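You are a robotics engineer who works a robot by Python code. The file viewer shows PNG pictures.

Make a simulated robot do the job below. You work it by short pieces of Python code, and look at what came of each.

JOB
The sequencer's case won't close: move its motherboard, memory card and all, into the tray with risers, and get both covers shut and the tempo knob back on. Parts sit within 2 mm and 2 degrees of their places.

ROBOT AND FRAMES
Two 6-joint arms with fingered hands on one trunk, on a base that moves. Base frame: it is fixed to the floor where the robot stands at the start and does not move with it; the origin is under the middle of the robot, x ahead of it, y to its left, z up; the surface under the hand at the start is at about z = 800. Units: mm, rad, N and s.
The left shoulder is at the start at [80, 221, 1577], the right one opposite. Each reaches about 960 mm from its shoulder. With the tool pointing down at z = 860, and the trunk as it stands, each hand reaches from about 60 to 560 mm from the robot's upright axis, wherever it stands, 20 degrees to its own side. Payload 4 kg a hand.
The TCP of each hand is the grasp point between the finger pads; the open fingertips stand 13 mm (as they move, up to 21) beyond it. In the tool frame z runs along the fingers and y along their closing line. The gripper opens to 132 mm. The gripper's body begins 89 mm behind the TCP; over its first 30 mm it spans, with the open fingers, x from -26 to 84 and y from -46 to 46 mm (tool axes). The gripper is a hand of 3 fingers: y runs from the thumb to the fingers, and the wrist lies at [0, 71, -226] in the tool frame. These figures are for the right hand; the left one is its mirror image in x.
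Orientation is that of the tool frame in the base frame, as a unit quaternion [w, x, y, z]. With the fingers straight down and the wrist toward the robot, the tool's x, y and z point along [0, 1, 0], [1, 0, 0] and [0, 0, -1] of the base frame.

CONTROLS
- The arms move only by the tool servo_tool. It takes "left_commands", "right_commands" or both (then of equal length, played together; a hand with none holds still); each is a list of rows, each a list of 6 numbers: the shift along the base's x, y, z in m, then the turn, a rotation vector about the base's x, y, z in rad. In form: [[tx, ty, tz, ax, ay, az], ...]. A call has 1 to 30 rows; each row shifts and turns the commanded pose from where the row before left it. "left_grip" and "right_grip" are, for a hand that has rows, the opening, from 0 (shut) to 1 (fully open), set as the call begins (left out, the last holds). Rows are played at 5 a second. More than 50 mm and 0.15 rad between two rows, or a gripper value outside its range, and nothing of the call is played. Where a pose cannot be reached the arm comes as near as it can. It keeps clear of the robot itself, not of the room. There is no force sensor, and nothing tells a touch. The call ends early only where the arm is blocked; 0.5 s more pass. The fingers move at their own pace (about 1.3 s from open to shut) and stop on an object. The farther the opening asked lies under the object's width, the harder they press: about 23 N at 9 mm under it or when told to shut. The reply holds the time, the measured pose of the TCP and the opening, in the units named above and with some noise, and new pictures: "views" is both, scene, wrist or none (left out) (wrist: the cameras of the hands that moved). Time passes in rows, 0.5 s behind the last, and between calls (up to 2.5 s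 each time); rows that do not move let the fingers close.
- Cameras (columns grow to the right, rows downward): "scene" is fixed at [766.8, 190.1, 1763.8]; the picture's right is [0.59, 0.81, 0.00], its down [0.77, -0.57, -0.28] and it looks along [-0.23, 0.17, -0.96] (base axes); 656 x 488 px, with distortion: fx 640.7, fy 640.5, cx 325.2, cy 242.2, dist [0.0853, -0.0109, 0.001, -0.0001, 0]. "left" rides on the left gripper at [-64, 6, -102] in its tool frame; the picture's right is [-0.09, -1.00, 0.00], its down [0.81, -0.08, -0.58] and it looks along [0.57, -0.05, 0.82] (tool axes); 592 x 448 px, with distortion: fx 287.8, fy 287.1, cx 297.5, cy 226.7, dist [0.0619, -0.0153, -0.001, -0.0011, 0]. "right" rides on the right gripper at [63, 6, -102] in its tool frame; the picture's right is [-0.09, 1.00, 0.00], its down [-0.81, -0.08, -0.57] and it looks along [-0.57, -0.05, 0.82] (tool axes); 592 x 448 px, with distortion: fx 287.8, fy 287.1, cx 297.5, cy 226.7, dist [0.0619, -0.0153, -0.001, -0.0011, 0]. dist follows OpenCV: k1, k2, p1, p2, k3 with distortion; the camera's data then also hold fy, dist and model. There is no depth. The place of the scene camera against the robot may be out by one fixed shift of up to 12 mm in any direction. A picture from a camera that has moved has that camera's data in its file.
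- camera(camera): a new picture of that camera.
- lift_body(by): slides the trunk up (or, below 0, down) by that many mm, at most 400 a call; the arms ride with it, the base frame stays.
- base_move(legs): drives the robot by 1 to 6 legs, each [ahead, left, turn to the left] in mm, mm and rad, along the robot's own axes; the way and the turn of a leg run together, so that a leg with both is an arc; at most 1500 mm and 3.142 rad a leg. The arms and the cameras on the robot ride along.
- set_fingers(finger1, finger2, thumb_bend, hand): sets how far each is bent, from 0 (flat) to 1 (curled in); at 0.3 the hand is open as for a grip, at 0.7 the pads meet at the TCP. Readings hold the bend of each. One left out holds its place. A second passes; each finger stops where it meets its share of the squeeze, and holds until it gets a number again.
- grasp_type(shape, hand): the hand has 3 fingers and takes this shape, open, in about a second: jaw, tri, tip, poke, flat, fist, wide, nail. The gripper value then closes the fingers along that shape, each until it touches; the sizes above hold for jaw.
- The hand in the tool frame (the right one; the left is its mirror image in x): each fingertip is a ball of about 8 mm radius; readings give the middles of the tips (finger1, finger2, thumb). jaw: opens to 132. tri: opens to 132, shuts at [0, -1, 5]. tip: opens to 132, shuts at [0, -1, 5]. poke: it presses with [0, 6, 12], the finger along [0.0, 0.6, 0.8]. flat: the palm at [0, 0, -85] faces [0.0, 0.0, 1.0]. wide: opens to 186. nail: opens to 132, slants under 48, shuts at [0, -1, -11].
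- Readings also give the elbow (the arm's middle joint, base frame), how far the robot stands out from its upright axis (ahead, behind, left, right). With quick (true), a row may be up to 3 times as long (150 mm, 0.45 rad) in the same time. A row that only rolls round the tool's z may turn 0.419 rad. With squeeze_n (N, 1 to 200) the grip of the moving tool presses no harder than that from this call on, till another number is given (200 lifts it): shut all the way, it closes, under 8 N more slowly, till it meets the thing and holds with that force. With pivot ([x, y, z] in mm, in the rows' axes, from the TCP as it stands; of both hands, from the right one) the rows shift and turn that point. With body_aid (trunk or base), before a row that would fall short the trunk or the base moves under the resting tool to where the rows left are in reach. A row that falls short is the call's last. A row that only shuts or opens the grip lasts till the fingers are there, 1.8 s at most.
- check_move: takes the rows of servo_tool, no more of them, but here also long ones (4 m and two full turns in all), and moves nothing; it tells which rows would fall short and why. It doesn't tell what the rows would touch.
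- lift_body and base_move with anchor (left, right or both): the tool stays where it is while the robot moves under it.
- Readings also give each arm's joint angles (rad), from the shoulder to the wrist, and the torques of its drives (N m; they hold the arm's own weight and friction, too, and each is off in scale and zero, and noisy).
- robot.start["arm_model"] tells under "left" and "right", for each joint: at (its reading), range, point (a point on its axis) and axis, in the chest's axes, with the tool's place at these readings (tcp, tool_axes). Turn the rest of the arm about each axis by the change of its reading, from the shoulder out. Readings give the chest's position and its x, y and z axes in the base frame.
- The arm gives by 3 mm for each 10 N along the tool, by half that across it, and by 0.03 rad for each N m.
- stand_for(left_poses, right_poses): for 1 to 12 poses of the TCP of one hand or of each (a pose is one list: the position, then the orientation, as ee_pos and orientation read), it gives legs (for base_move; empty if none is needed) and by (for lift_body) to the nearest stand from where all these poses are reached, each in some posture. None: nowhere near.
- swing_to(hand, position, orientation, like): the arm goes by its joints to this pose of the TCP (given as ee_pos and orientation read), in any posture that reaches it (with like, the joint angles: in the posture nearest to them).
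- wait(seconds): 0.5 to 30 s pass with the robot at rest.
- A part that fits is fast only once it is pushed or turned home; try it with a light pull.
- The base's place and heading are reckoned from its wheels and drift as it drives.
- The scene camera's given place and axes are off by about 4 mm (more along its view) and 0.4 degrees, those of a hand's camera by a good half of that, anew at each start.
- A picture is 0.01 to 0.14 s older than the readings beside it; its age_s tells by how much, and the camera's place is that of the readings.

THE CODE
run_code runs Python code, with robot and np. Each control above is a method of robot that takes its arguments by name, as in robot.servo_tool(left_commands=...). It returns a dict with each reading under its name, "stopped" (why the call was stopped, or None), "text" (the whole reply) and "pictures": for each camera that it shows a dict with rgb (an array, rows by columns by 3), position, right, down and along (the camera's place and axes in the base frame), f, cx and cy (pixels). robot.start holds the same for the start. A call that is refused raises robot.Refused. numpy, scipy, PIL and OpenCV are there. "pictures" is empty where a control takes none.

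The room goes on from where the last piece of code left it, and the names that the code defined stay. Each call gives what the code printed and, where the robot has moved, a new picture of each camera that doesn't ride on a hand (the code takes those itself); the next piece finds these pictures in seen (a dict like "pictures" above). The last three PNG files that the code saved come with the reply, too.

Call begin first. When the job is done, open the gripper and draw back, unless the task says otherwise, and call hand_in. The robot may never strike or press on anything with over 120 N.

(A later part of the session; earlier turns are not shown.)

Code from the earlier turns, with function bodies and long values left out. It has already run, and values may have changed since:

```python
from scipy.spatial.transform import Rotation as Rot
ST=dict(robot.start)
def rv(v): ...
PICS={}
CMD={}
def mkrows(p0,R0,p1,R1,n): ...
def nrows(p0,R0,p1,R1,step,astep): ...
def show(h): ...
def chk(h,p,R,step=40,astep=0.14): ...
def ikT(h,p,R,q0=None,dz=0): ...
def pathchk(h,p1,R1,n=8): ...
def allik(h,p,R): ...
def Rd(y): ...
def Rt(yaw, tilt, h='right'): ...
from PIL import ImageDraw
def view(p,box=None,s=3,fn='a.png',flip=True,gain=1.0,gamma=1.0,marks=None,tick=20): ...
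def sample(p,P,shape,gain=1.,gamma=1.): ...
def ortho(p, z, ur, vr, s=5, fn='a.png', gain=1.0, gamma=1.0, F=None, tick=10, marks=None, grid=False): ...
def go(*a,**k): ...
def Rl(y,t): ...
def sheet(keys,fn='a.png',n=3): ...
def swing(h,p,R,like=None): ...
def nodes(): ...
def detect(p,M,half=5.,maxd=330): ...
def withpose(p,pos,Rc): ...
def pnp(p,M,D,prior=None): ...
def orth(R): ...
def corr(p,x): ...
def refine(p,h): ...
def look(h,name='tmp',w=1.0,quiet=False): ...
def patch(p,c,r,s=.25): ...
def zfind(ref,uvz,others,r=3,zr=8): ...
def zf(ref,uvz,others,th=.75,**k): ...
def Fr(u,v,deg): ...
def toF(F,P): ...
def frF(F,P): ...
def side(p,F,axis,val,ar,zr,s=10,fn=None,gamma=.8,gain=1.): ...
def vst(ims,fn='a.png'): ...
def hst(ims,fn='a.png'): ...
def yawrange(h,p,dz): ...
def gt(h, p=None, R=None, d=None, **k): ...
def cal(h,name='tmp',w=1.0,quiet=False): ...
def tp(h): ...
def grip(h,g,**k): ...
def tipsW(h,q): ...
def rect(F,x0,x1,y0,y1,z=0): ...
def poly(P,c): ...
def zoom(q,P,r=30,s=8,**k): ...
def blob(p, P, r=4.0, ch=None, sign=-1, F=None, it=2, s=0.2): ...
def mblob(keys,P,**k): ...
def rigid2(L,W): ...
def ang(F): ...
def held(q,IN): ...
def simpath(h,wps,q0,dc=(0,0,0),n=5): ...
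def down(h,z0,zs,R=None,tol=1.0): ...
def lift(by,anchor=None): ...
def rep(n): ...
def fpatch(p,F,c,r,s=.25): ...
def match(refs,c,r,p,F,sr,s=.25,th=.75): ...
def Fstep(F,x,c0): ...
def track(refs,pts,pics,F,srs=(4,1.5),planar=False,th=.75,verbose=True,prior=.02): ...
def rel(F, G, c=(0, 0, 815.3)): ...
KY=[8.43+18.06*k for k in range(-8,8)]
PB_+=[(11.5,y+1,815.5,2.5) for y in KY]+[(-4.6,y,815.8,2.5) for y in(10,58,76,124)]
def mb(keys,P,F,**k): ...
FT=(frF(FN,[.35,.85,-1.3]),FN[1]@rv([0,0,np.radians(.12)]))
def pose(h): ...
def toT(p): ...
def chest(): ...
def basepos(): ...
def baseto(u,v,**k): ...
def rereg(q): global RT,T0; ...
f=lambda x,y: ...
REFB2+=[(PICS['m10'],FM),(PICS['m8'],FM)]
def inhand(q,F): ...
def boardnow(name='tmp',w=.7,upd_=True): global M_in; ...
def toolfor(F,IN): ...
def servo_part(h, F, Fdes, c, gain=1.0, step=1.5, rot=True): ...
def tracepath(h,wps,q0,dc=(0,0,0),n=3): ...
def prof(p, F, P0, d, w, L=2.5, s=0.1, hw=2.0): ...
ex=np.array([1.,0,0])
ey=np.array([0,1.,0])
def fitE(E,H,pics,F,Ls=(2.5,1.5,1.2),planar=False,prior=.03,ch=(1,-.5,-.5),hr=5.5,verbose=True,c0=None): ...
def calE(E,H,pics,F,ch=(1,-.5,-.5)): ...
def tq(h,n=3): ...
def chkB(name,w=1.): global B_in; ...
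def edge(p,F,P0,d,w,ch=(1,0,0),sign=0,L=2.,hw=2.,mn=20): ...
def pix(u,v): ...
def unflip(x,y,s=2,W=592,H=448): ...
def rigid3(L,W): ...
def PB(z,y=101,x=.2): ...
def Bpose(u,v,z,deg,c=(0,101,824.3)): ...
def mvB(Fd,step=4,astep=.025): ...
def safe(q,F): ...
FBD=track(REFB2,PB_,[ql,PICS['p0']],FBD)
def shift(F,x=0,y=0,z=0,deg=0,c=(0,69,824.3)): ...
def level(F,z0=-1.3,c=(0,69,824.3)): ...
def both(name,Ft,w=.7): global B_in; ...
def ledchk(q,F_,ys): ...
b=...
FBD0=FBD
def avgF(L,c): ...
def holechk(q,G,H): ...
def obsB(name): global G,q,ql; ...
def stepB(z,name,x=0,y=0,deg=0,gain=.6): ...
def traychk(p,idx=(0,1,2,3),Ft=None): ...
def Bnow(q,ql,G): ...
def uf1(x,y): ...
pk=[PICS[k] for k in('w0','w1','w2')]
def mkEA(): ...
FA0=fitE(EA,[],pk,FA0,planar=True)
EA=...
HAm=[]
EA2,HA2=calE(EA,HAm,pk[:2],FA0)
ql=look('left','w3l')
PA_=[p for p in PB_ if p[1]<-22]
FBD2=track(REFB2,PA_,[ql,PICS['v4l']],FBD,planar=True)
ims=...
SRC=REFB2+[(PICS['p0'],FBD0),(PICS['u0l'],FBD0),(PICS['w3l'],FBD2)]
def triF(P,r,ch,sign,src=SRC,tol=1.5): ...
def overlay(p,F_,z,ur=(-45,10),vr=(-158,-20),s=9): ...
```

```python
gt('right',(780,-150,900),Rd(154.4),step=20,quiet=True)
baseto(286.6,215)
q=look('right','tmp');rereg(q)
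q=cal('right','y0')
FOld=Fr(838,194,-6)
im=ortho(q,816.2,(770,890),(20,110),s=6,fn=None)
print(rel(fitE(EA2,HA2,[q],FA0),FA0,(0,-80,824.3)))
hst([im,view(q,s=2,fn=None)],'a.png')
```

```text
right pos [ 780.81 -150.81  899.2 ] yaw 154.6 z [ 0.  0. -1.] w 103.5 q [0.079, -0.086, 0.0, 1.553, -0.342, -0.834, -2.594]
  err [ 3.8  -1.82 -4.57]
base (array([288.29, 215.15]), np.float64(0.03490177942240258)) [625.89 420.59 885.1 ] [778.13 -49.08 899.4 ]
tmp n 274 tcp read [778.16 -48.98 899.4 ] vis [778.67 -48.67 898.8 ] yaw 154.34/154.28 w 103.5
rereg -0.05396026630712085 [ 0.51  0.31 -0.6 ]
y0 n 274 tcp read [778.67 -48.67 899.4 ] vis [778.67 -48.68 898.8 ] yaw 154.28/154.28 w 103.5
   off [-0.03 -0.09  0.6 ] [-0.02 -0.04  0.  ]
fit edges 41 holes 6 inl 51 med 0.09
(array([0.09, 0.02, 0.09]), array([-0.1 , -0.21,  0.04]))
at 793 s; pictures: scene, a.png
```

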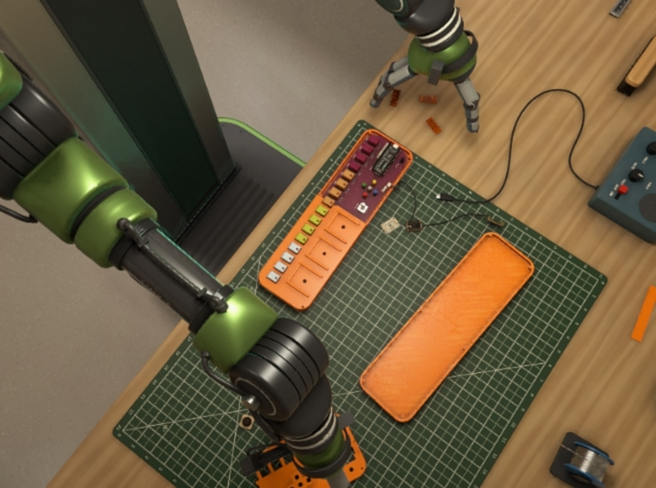

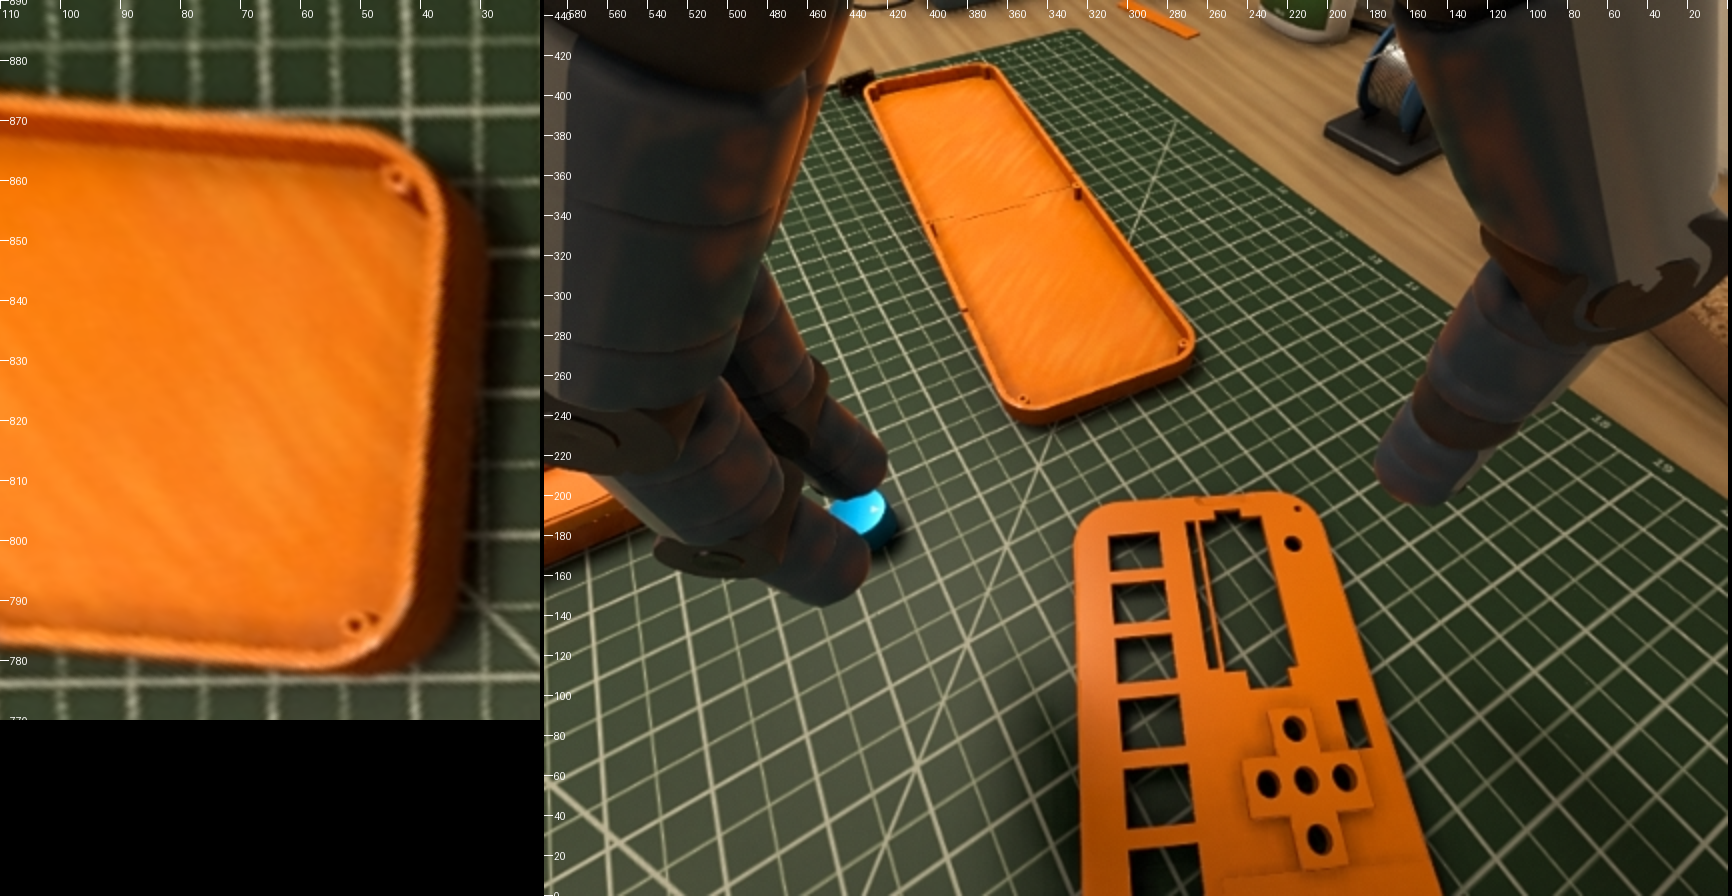

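```python
RA=np.array([[0,1,0],[1,0,0],[0,0,-1.]])
CAc=(0,-76,824.3)
FA=FA0
Rg=FA[1]@RA;Pg=frF(FA,(0,-110,824))
gt('right',(Pg[0],Pg[1],850),Rg,step=12,grip=.76,quiet=True)
q=cal('right','y1',quiet=True)
gt('right',(Pg[0],Pg[1],826),Rg,step=5,quiet=True)
q=cal('right','y2',quiet=True);print(np.round(toF(FA,tipsW('right',q)),1).tolist(),tq('right',2))
grip('right',.73,squeeze_n=9)
for z in (820,817.5,816.3,815.3):
    gt('right',(Pg[0],Pg[1],z),Rg,step=2,quiet=True)
    t_=tq('right',2);q=look('right','y3',w=0,quiet=True)
    print(z,q['tcpv'],q['n'],np.round(toF(FA,tipsW('right',q)),1).tolist(),t_)
    if q['tcpv'][2]<816.8: break
view(q,s=2,fn='a.png')
```

```text
[[56.6, -97.2, 833.7], [56.8, -122.6, 833.7], [-61.2, -109.8, 834.4]] [-2.13 11.12  0.08  6.93 -0.22  0.57  0.16]
right w 95.7 [[11.9, 55.6, 5.1], [-11.7, 55.8, 4.7], [0.0, -57.0, 4.0]] [0.41, 0.41, 0.41] t 800.0
820 [802.09 -62.3  819.29] 123 [[55.7, -98.3, 827.5], [57.2, -122.6, 827.7], [-56.9, -110.1, 828.6]] [-2.06 11.2   0.09  6.82 -0.2   0.56  0.18]
817.5 [801.63 -62.79 816.8 ] 117 [[55.9, -97.7, 825.0], [57.4, -122.0, 825.3], [-56.7, -109.4, 826.1]] [-2.22 11.19  0.18  6.86 -0.17  0.57  0.18]
816.3 [801.35 -62.63 816.51] 117 [[56.2, -97.7, 824.9], [57.7, -122.0, 825.1], [-56.4, -109.5, 825.7]] [-2.2  10.36  0.16  5.86 -0.06  0.41  0.16]
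at 806 s; pictures: scene, a.png
```

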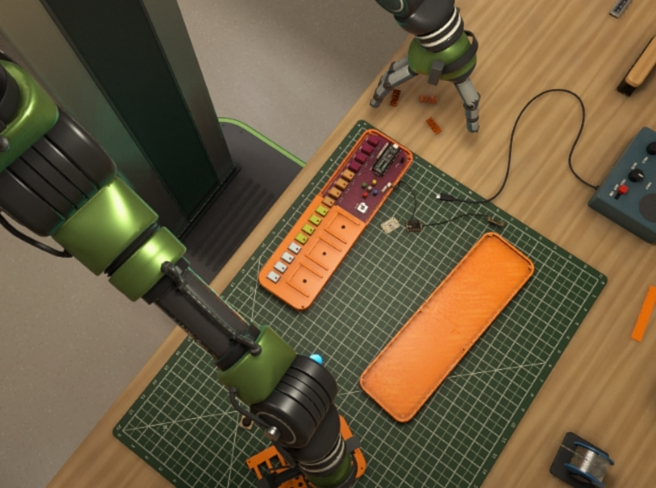

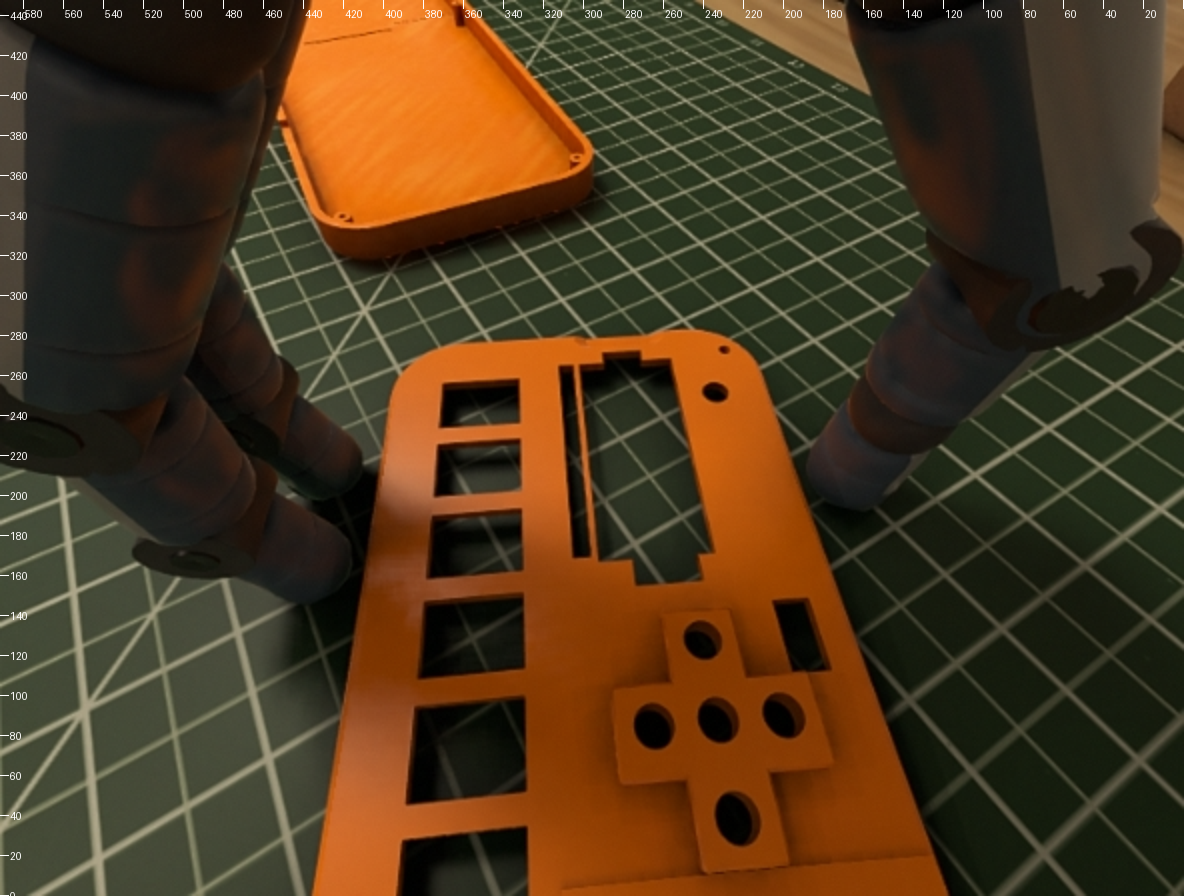

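```python
grip('right',.5,squeeze_n=9)
q=cal('right','y4',quiet=True);F=fitE(EA2,HA2,[q],FA);A_in=inhand(q,F);IN0=A_in
def chkA(name,w=.5,c=(0,-110,824.3),E=None):
    global A_in,q,F
    q=look('right',name,w=w,quiet=True);G=held(q,A_in);F=fitE(EA2 if E is None else E,HA2,[q],G)
    print(name,'n',q['n'],'w',ST['right_grip_width'],'slip',rel(F,held(q,IN0),c),'tips',np.round(toF(F,tipsW('right',q)),1).tolist())
    print('    pose',frF(F,CAc),round(ang(F),2),np.degrees(Rot.from_matrix(rv([0,0,-np.radians(ang(F))])@F[1]).as_rotvec()))
    A_in=inhand(q,F)
chkA('y5')
go('right',d=(0,0,2.5),step=1,quiet=True)
go('right',R=rv([0,0,np.radians(6)])@CMD['right'][1],d=(2,36,0),step=3,astep=.02,quiet=True)
chkA('y6')
view(q,s=2,fn='a.png')
```

```text
right w 86.2 [[12.1, 51.5, 6.0], [-12.2, 51.2, 4.8], [0.1, -50.5, 4.1]] [0.44, 0.44, 0.44] t 806.6
fit edges 39 holes 6 inl 43 med 0.16
fit edges 39 holes 6 inl 43 med 0.15
y5 n 118 w 85.8 slip (array([ 0.01, -0.01, -0.01]), array([-0.01,  0.  , -0.01])) tips [[50.9, -98.2, 825.5], [51.3, -122.1, 825.4], [-51.6, -109.8, 825.9]]
    pose [786.64 -92.84 810.72] 154.64 [-0.17 -0.03 -0.  ]
fit edges 39 holes 6 inl 45 med 0.20
y6 n 98 w 85.4 slip (array([-0.27,  0.02, -0.36]), array([ 0.05, -0.77, -0.02])) tips [[51.2, -98.2, 825.1], [51.6, -122.1, 825.1], [-51.3, -109.8, 827.0]]
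    pose [792.58 -58.73 811.28] 161.01 [-0.1  -0.84 -0.  ]
at 812 s; pictures: scene, a.png
```

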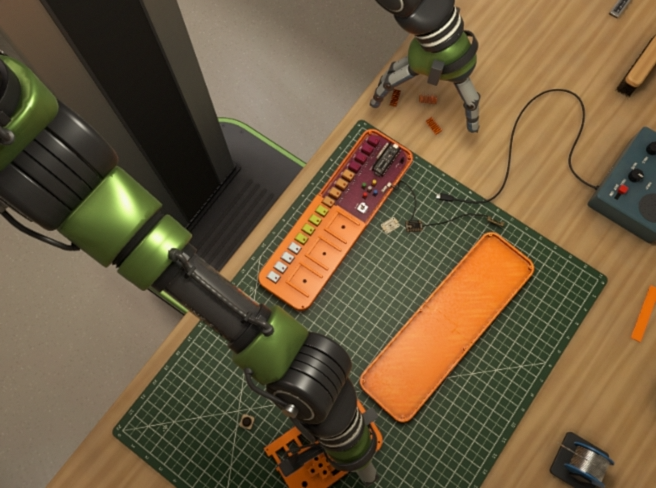

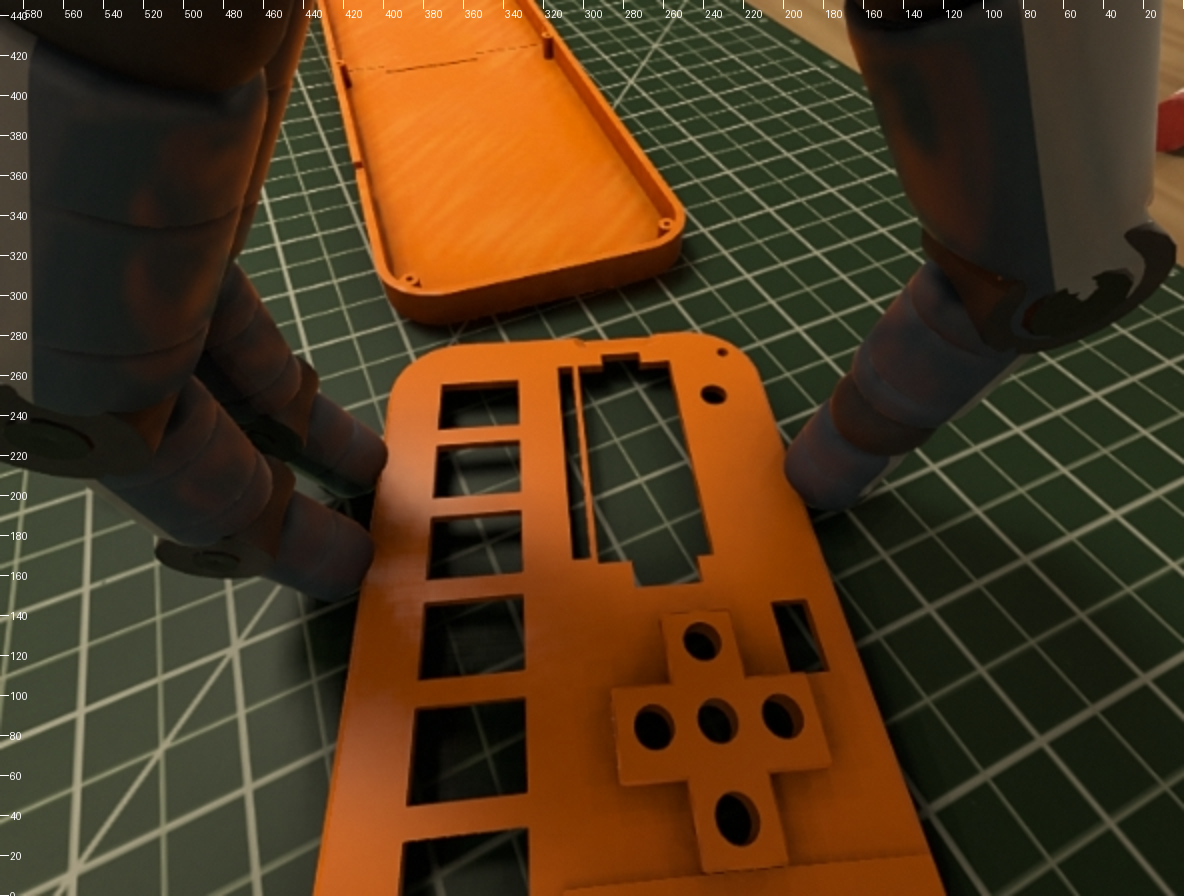

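```python
go('right',d=(3,10,-1),step=2.5,quiet=True)
grip('right',.73)
chkA('y7');FA=F
FA=fitE(EA2,HA2,[q],(np.r_[F[0][:2],-13.35]*0+level(F,-13.35,CAc)[0],level(F,-13.35,CAc)[1]),planar=True);print(FA[0],ang(FA),frF(FA,[(28,-156,817.7),(-28,-156,817.7),(40,-151,817.7)]))
Rg=level(FA)[1]@RA@rv([np.radians(-1.2),0,0]);Pg=frF(FA,(0,-110,824))
q=cal('right','y7',w=0,quiet=True)
for z in (817.5,816,815):
    gt('right',(Pg[0],Pg[1],z),Rg,step=2,quiet=True)
    t_=tq('right',2);q=look('right','y8',w=0,quiet=True)
    print(z,q['tcpv'],q['n'],np.round(toF(FA,tipsW('right',q)),1).tolist(),t_)
```

```text
right w 95.1 [[12.0, 55.8, 4.8], [-11.2, 55.7, 4.8], [-0.2, -57.3, 4.3]] [0.41, 0.41, 0.41] t 814.4
fit edges 40 holes 6 inl 47 med 0.21
y7 n 91 w 95.5 slip (array([-0.18,  0.16,  0.04]), array([-0.04,  0.08, -0.09])) tips [[56.2, -98.0, 825.5], [56.0, -121.2, 825.5], [-56.9, -109.7, 825.6]]
    pose [796.54 -49.24 810.65] 160.95 [-0.19 -0.02 -0.  ]
fit edges 40 holes 6 inl 43 med 0.17
[ 771.61 -121.09  -13.35] 160.9093285285479 [[796.17  35.49 804.35]
 [849.09  17.18 804.35]
 [783.2   34.69 804.35]]
817.5 [807.49 -16.41 817.95] 92 [[56.2, -98.8, 827.4], [56.1, -122.0, 827.4], [-56.9, -110.7, 826.1]] [-2.12 11.51  0.14  6.71 -0.21  0.57  0.16]
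816 [807.17 -16.6  816.48] 92 [[56.5, -98.6, 825.9], [56.3, -121.8, 825.9], [-56.1, -110.6, 824.9]] [-2.12 10.74  0.26  6.57 -0.15  0.48  0.18]
815 [806.94 -16.   816.74] 90 [[56.9, -99.1, 825.9], [56.7, -122.3, 825.9], [-56.0, -110.6, 824.6]] [-2.97 10.38  0.16  6.15  0.02  0.54  0.25]
at 819 s; pictures: scene
```

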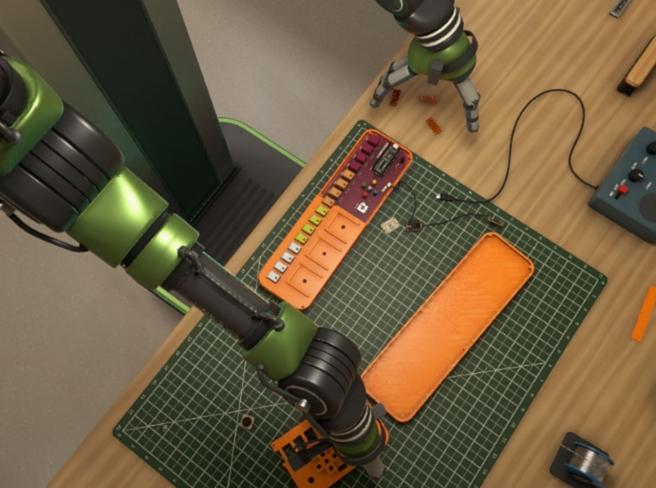

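```python
Rg=level(FA)[1]@RA@rv([np.radians(-.7),0,0])
gt('right',(Pg[0],Pg[1],815.2),Rg,step=2,quiet=True)
grip('right',.5,squeeze_n=9)
q=cal('right','y9',quiet=True);F=fitE(EA2,HA2,[q],FA);A_in=inhand(q,F);IN0=A_in;chkA('y9',w=0);FA=F
def tiltA(F0,deg,dv=0,du=0,zc=1.5):
    L=level(F0,-13.35,CAc);R=L[1]@rv([-np.radians(deg),0,0]);c=np.array((0,-12,817.7));p=frF(L,c)+[du,dv,0];p[2]=802.2+zc
    return (p-R@c,R)
def mvA(Fd,step=3,astep=.02):
    p,R=toolfor(Fd,A_in);gt('right',p,R,step=step,astep=astep,quiet=True)
Fd=tiltA(FA,6.6,0,0,2.5);print(frF(Fd,[(0,-156,817.7),(0,-124,815.6),(0,-34,815.6),(0,-12,817.7)]))
mvA(Fd,step=2,astep=.015)
chkA('y10',w=0);print(frF(F,[(28,-156,817.7),(-28,-156,817.7),(40,-151,817.7),(-40,-151,817.7),(0,-12,817.7)]))
```

```text
right w 85.8 [[12.2, 53.1, 4.2], [-11.8, 52.6, 4.9], [0.2, -51.5, 3.8]] [0.43, 0.43, 0.44] t 820.7
fit edges 39 holes 6 inl 44 med 0.17
fit edges 39 holes 6 inl 43 med 0.17
y9 n 87 w 85.2 slip (array([ 0.,  0., -0.]), array([-0.,  0.,  0.])) tips [[53.0, -99.8, 826.1], [52.2, -123.8, 825.4], [-51.7, -110.5, 825.9]]
    pose [795.05 -48.97 810.67] 161.34 [-0.23 -0.07 -0.  ]
[[ 820.34   25.92  821.25]
 [ 810.25   -3.97  815.49]
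 [ 781.64  -88.68  805.14]
 [ 774.58 -109.61  804.7 ]]
fit edges 36 holes 6 inl 43 med 0.18
y10 n 89 w 85.6 slip (array([-0.05,  0.02, -0.36]), array([-0.51, -0.38, -0.01])) tips [[53.1, -99.9, 826.2], [52.3, -123.8, 825.3], [-51.6, -110.6, 826.6]]
    pose [796.56 -51.96 817.6 ] 161.4 [-7.11 -0.52 -0.03]
[[ 795.64   32.98  821.2 ]
 [ 848.72   15.11  820.69]
 [ 782.68   32.11  820.69]
 [ 858.5     6.58  819.97]
 [ 776.44 -111.33  803.13]]
at 824 s; pictures: scene
```

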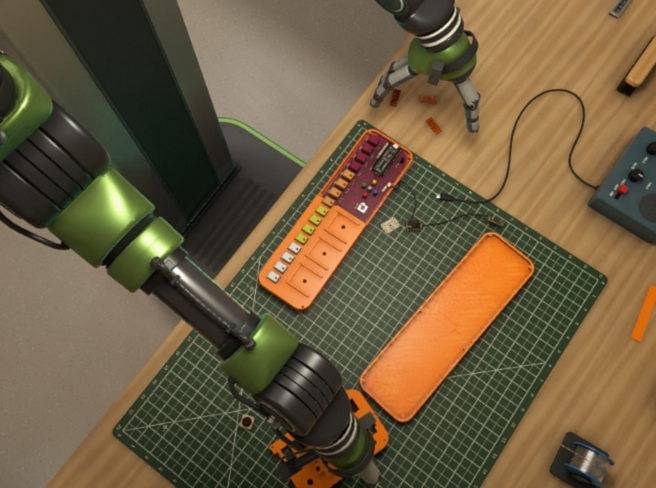

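```python
go('right',d=(0,38,0),step=3,quiet=True)
chkA('y11',w=0);pts=[(28,-156,817.7),(-28,-156,817.7),(40,-151,817.7),(-40,-151,817.7),(0,-12,817.7),(8.4,-123.8,815.6)];print(frF(F,pts))
view(q,s=2,fn='a.png')
```

```text
right pos [807.85  19.47 831.9 ] yaw 160.5 z [ 0.04  0.11 -0.99] w 74.3 q [-0.024, 0.028, 0.0, 1.216, -0.311, -0.578, -2.501]
  err [1.4  0.15 3.8 ]
fit edges 14 holes 0 inl 11 med 0.26
y11 n 85 w 74.3 slip (array([3.26, 1.02, 3.  ]), array([ 0.41,  9.57, -0.72])) tips [[43.1, -99.1, 829.0], [42.2, -124.0, 828.8], [-47.6, -112.7, 815.0]]
    pose [792.55 -13.49 823.79] 159.45 [-6.33  9.73  0.54]
[[794.52  71.47 821.31]
 [846.2   52.09 830.78]
 [781.79  70.94 818.74]
 [855.61  43.25 832.27]
 [772.63 -73.17 810.35]
 [802.35  34.6  819.06]]
at 827 s; pictures: scene, a.png
```

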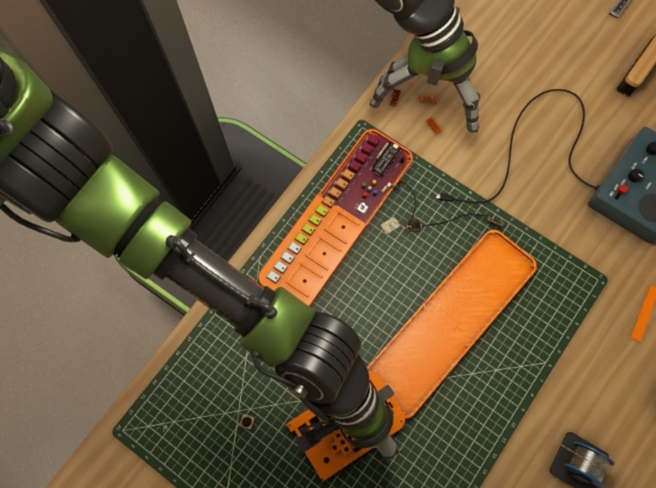

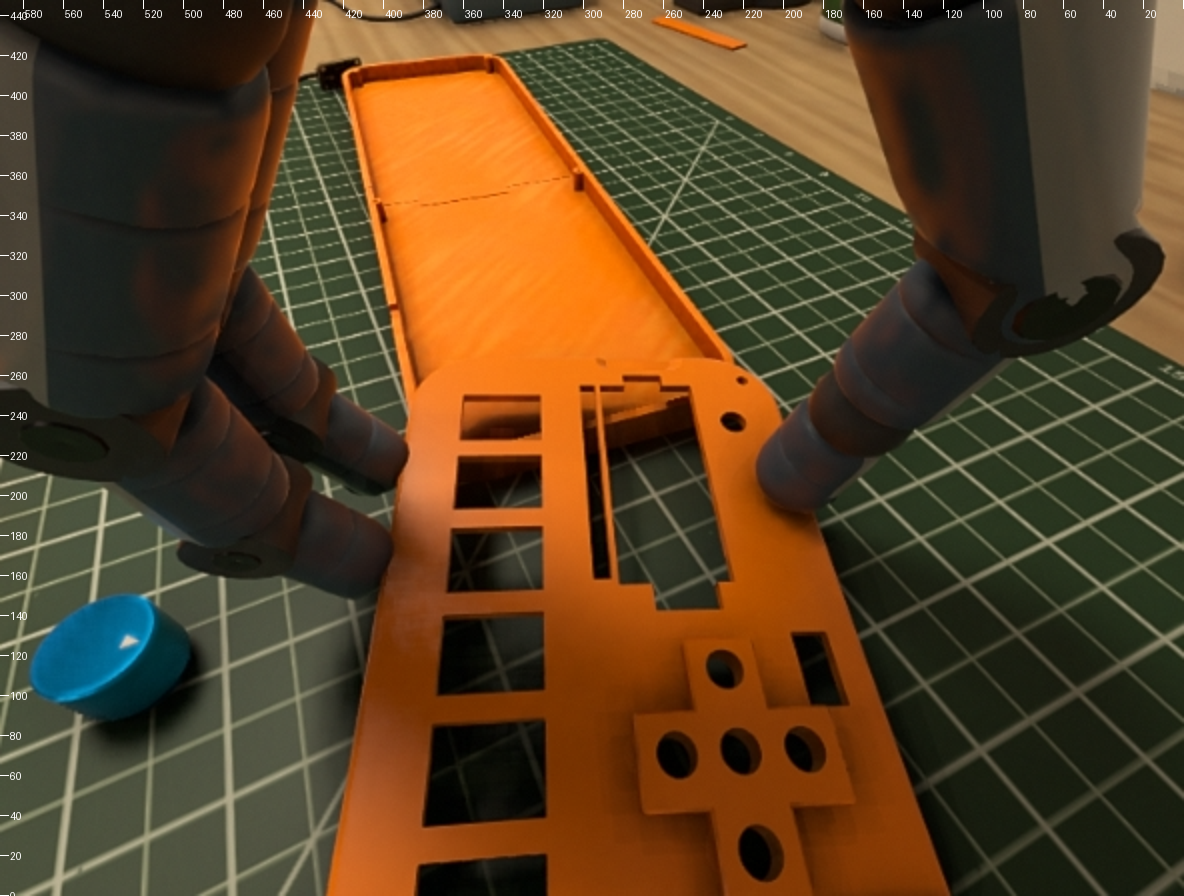

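```python
go('right',d=(0,0,10),step=3,quiet=True)
grip('right',.8)
Rg=CMD['right'][1]
go('right',d=(-15,-45,35),step=10,quiet=True)
q=cal('right','z0')
gt('right',(800,-30,875),Rd(140),step=10,quiet=True)
q1=cal('right','z1')
Fg=tiltA(FA,5.8,30,0,0)
best=None
for dv in(-6,-3,0,3,6):
  for du in(-3,0,3):
    G=(Fg[0]+[du,dv,0],Fg[1]);n=sum((b:=blob(q,h_[:3],r=h_[3],F=G,it=1)) is not None and np.linalg.norm(b-h_[:3])<1.5 for h_ in HA2)
    if best is None or n>best[0]: best=(n,G,du,dv)
print(best[0],best[2:])
FA1=fitE(EA2,HA2,[q,q1],best[1],Ls=(3,2,1.2))
print(frF(FA1,CAc),round(ang(FA1),2),np.degrees(Rot.from_matrix(rv([0,0,-np.radians(ang(FA1))])@FA1[1]).as_rotvec()))
print(frF(FA1,[(53,-63,821),(53,-87,821),(-54,-75,821)]))
sheet(['z0','z1'],'a.png',n=2)
```

```text
right w 104.8 [[12.3, 60.3, 5.2], [-12.2, 60.1, 5.4], [-0.2, -62.4, 3.7]] [0.38, 0.38, 0.38] t 829.3
z0 n 173 tcp read [793.08 -25.99 871.9 ] vis [791.68 -26.08 871.73] yaw 160.64/160.69 w 104.8
   off [-0.23  0.4   1.37] [-0.23 -0.14  0.1 ]
z1 n 207 tcp read [800.88 -30.8  875.4 ] vis [799.83 -29.56 875.79] yaw 139.97/139.91 w 104.8
   off [-0.07 -0.04  0.58] [-0.07  0.2   0.19]
6 (3, 6)
fit edges 92 holes 16 inl 121 med 0.14
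[798.99 -14.47 817.55] 159.34 [-6.88 -0.06 -0.  ]
[[744.98  -7.48 812.77]
 [753.39  14.82 815.64]
 [849.31 -34.08 814.1 ]]
at 834 s; pictures: scene, a.png
```

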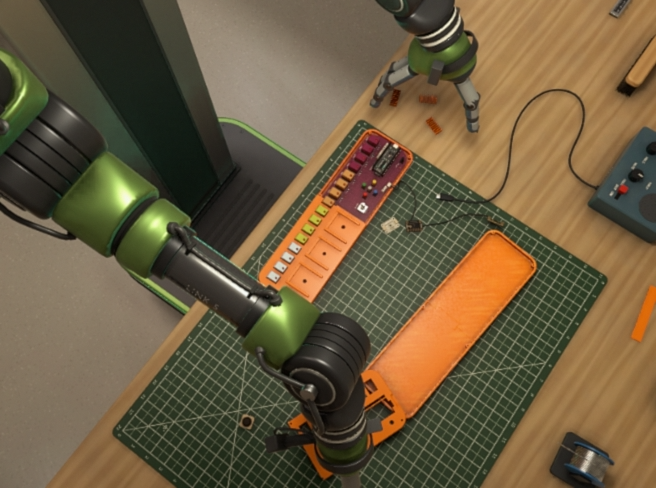

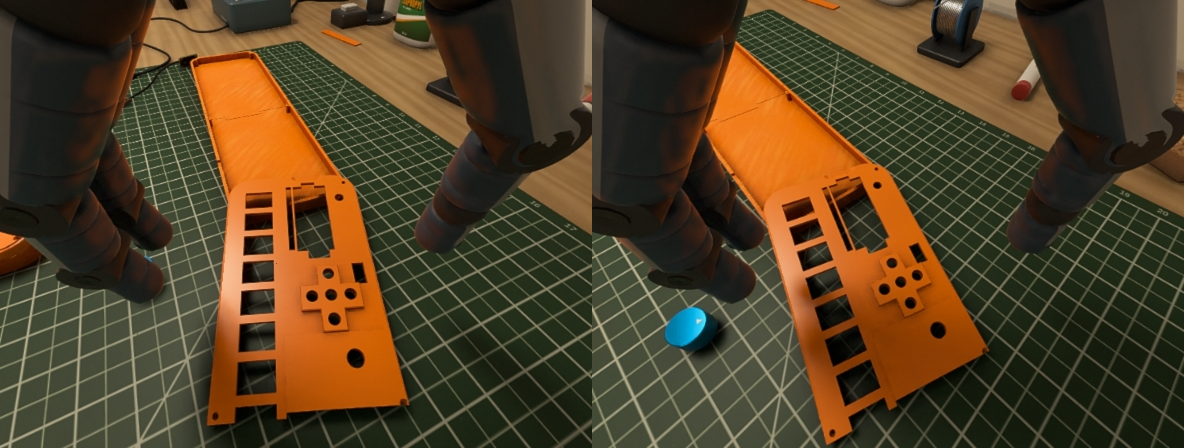

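```python
Rg=FA1[1]@RA
def PA(z,y=-73,x=0): return frF(FA1,(x,y,z))
gt('right',PA(862),Rg,step=10,astep=.06,quiet=True,grip=.75)
q=cal('right','z2',quiet=True)
gt('right',PA(843),Rg,step=5,quiet=True)
q=cal('right','z3',quiet=True);F=fitE(EA2,HA2,[q],FA1);print(rel(F,FA1,CAc),np.round(toF(F,tipsW('right',q)),1).tolist(),tq('right',2))
for z in (833,828,825.8):
    gt('right',PA(z),Rg,step=2.5,quiet=True)
    t_=tq('right',2);q=cal('right','z4',w=0,quiet=True);F=fitE(EA2,HA2,[q],FA1,verbose=False)
    print(z,q['n'],rel(F,FA1,CAc),np.round(toF(F,tipsW('right',q)),1).tolist(),t_)
view(q,s=2,fn='a.png')
```

```text
fit edges 44 holes 8 inl 57 med 0.15
(array([-0.08, -0.05, -0.06]), array([-0.06, -0.01,  0.05])) [[57.3, -60.0, 838.4], [57.6, -83.8, 837.1], [-59.2, -71.8, 839.3]] [-2.06 10.07  0.18  7.05 -0.09  0.67  0.19]
833 84 (array([-0.1 , -0.05, -0.07]), array([ 0.07, -0.14,  0.03])) [[58.0, -61.6, 827.7], [58.5, -85.5, 826.7], [-58.3, -74.4, 829.4]] [-1.88  9.84  0.18  6.92 -0.08  0.67  0.2 ]
828 75 (array([-0.1 , -0.08, -0.12]), array([-0.02, -0.08,  0.06])) [[57.3, -60.3, 823.8], [57.6, -84.1, 822.6], [-59.1, -72.0, 824.7]] [-1.97 10.25  0.2   6.92 -0.12  0.67  0.19]
825.8 68 (array([-0.1 , -0.08, -0.15]), array([-0.1 ,  0.05,  0.11])) [[56.9, -61.3, 821.5], [57.2, -85.2, 820.5], [-59.6, -72.9, 821.8]] [-2.18 10.23  0.18  6.98 -0.1   0.67  0.18]
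at 846 s; pictures: scene, a.png
```

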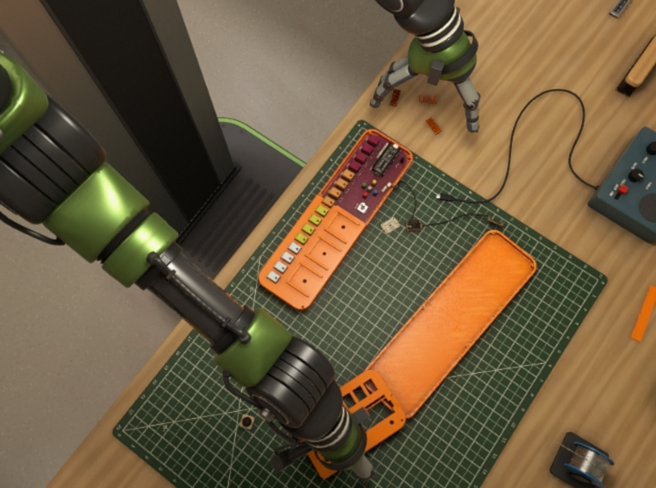

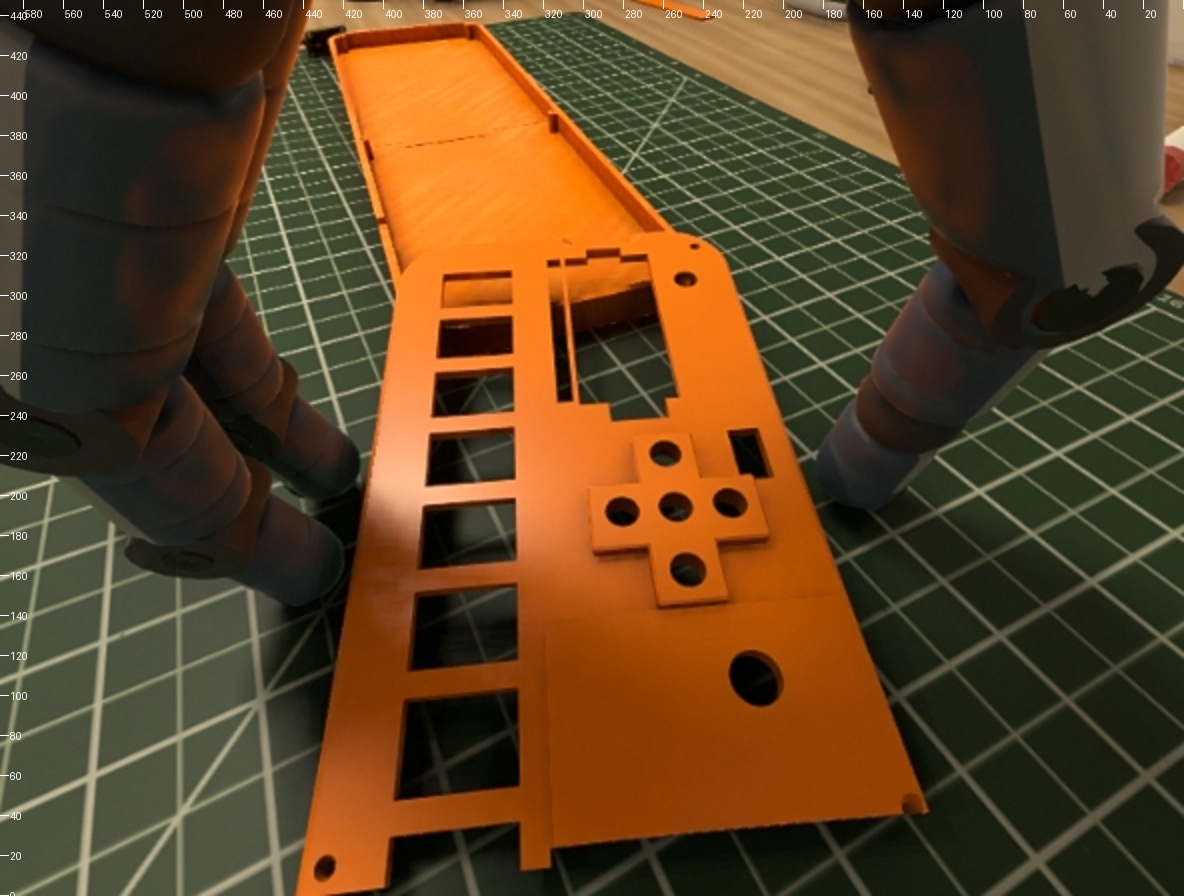

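```python
gt('right',PA(825.3,-73,.6),Rg@rv([np.radians(-.6),0,0]),step=2.5,quiet=True)
grip('right',.5,squeeze_n=12)
q=cal('right','z5',quiet=True);F=fitE(EA2,HA2,[q],FA1);A_in=inhand(q,F);IN0=A_in;chkA('z5',w=0,c=CAc)
go('right',d=(0,0,12),step=1.5,quiet=True)
chkA('z6',c=CAc)
def safeA():
    s=rel(F,held(q,IN0),CAc);assert ST['right_grip_width']>81 and abs(s[0][2])<1.5 and abs(s[1][0])<4,s
safeA()
mvA(Bpose(797,-14,838,160,CAc),step=2,astep=.015)
chkA('z7',c=CAc);safeA()
view(q,s=2,fn='a.png')
```

```text
right w 83.9 [[10.8, 51.8, 5.3], [-12.2, 51.3, 5.5], [0.3, -51.6, 3.7]] [0.44, 0.44, 0.45] t 847.8
fit edges 44 holes 7 inl 48 med 0.23
fit edges 43 holes 7 inl 47 med 0.22
z5 n 66 w 83.9 slip (array([0.01, 0.  , 0.  ]), array([-0.01, -0.03,  0.02])) tips [[52.3, -62.6, 820.3], [51.9, -85.6, 820.2], [-51.1, -73.3, 820.2]]
    pose [799.23 -14.41 817.97] 159.46 [-6.52  0.22  0.01]
fit edges 42 holes 7 inl 42 med 0.21
z6 n 75 w 83.9 slip (array([-0.03, -0.09, -0.11]), array([-0.07, -0.02, -0.01])) tips [[52.4, -62.5, 820.4], [51.9, -85.5, 820.3], [-51.0, -73.2, 820.3]]
    pose [799.43 -13.85 829.71] 159.42 [-6.6   0.21  0.01]
fit edges 41 holes 7 inl 38 med 0.25
z7 n 110 w 83.9 slip (array([-0.  , -0.07, -0.09]), array([-0.18,  0.04,  0.04])) tips [[52.4, -62.6, 820.4], [51.9, -85.6, 820.3], [-51.0, -73.2, 820.3]]
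    pose [797.82 -13.15 838.45] 160.32 [-0.13  0.25  0.  ]
at 854 s; pictures: scene, a.png
```

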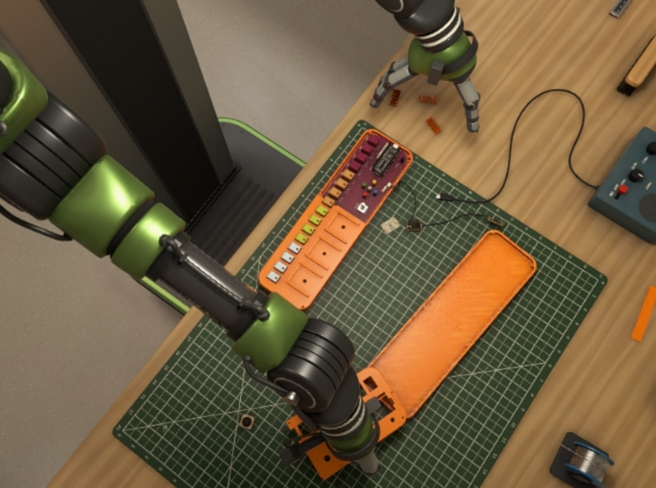

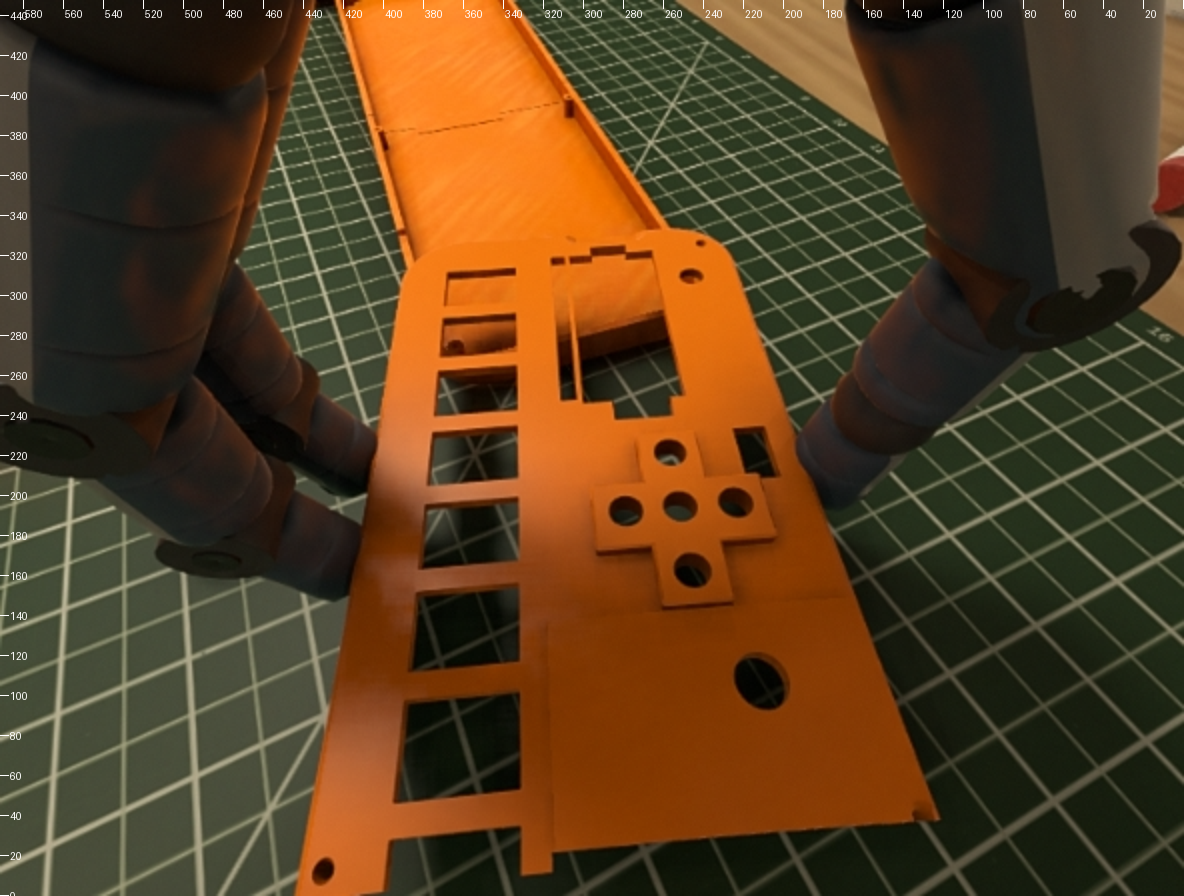

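```python
mvA(Bpose(760,90,840,168,CAc),step=5,astep=.02)
chkA('z8',c=CAc);safeA()
mvA(Bpose(725,200,840,178,CAc),step=5,astep=.02)
chkA('z9',c=CAc);safeA()
mvA(Bpose(722,304,841,182.4,CAc),step=5,astep=.02)
chkA('z10',c=CAc);safeA();print(ST['right_joint angles'])
ql=cal('left','z10l')
F2=fitE(EA2,HA2,[q,ql],F);print(rel(F2,F,CAc))
hst([view(ql,s=2,fn=None).crop((200,0,1100,896)),view(q,s=2,fn=None).crop((200,0,1100,896))],'a.png')
```

```text
fit edges 41 holes 7 inl 37 med 0.25
z8 n 63 w 83.9 slip (array([-0.08, -0.03, -0.06]), array([-0.03,  0.23, -0.09])) tips [[52.4, -62.5, 820.6], [52.0, -85.5, 820.5], [-51.0, -73.3, 820.1]]
    pose [760.79  89.78 842.02] 167.78 [ 0.53  0.33 -0.  ]
fit edges 50 holes 7 inl 48 med 0.22
z9 n 32 w 83.9 slip (array([-0.04, -0.09, -0.12]), array([ 0.07,  0.11, -0.02])) tips [[52.4, -62.5, 820.5], [51.9, -85.5, 820.4], [-51.0, -73.2, 820.2]]
    pose [724.3  199.31 841.72] 177.99 [ 0.6   0.07 -0.  ]
right pos [722.56 299.97 845.9 ] yaw -177.6 z [-0.01  0.   -1.  ] w 83.9 q [-0.782, 0.152, 0.0, 1.121, -0.625, -0.845, -2.049]
  err [ 0.45 -1.13  3.5 ]
fit edges 48 holes 7 inl 47 med 0.22
z10 n 0 w 83.9 slip (array([-0.09, -0.12, -0.15]), array([ 0.25,  0.1 , -0.09])) tips [[52.4, -62.4, 820.5], [52.0, -85.4, 820.5], [-51.0, -73.3, 820.3]]
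    pose [723.71 302.34 844.49] -177.68 [ 0.31  0.21 -0.  ]
[-0.782, 0.152, 0.0, 1.121, -0.625, -0.845, -2.049]
z10l n 18 tcp read [627.17 422.41 886.1 ] vis [624.78 423.52 884.19] yaw -163.15/-163.17 w 130.3
   off [ 2.05 -2.47  0.91] [-0.13  0.05  0.02]
fit edges 67 holes 14 inl 66 med 0.30
(array([0.03, 0.09, 0.12]), array([0.04, 0.09, 0.01]))
at 872 s; pictures: scene, a.png
```

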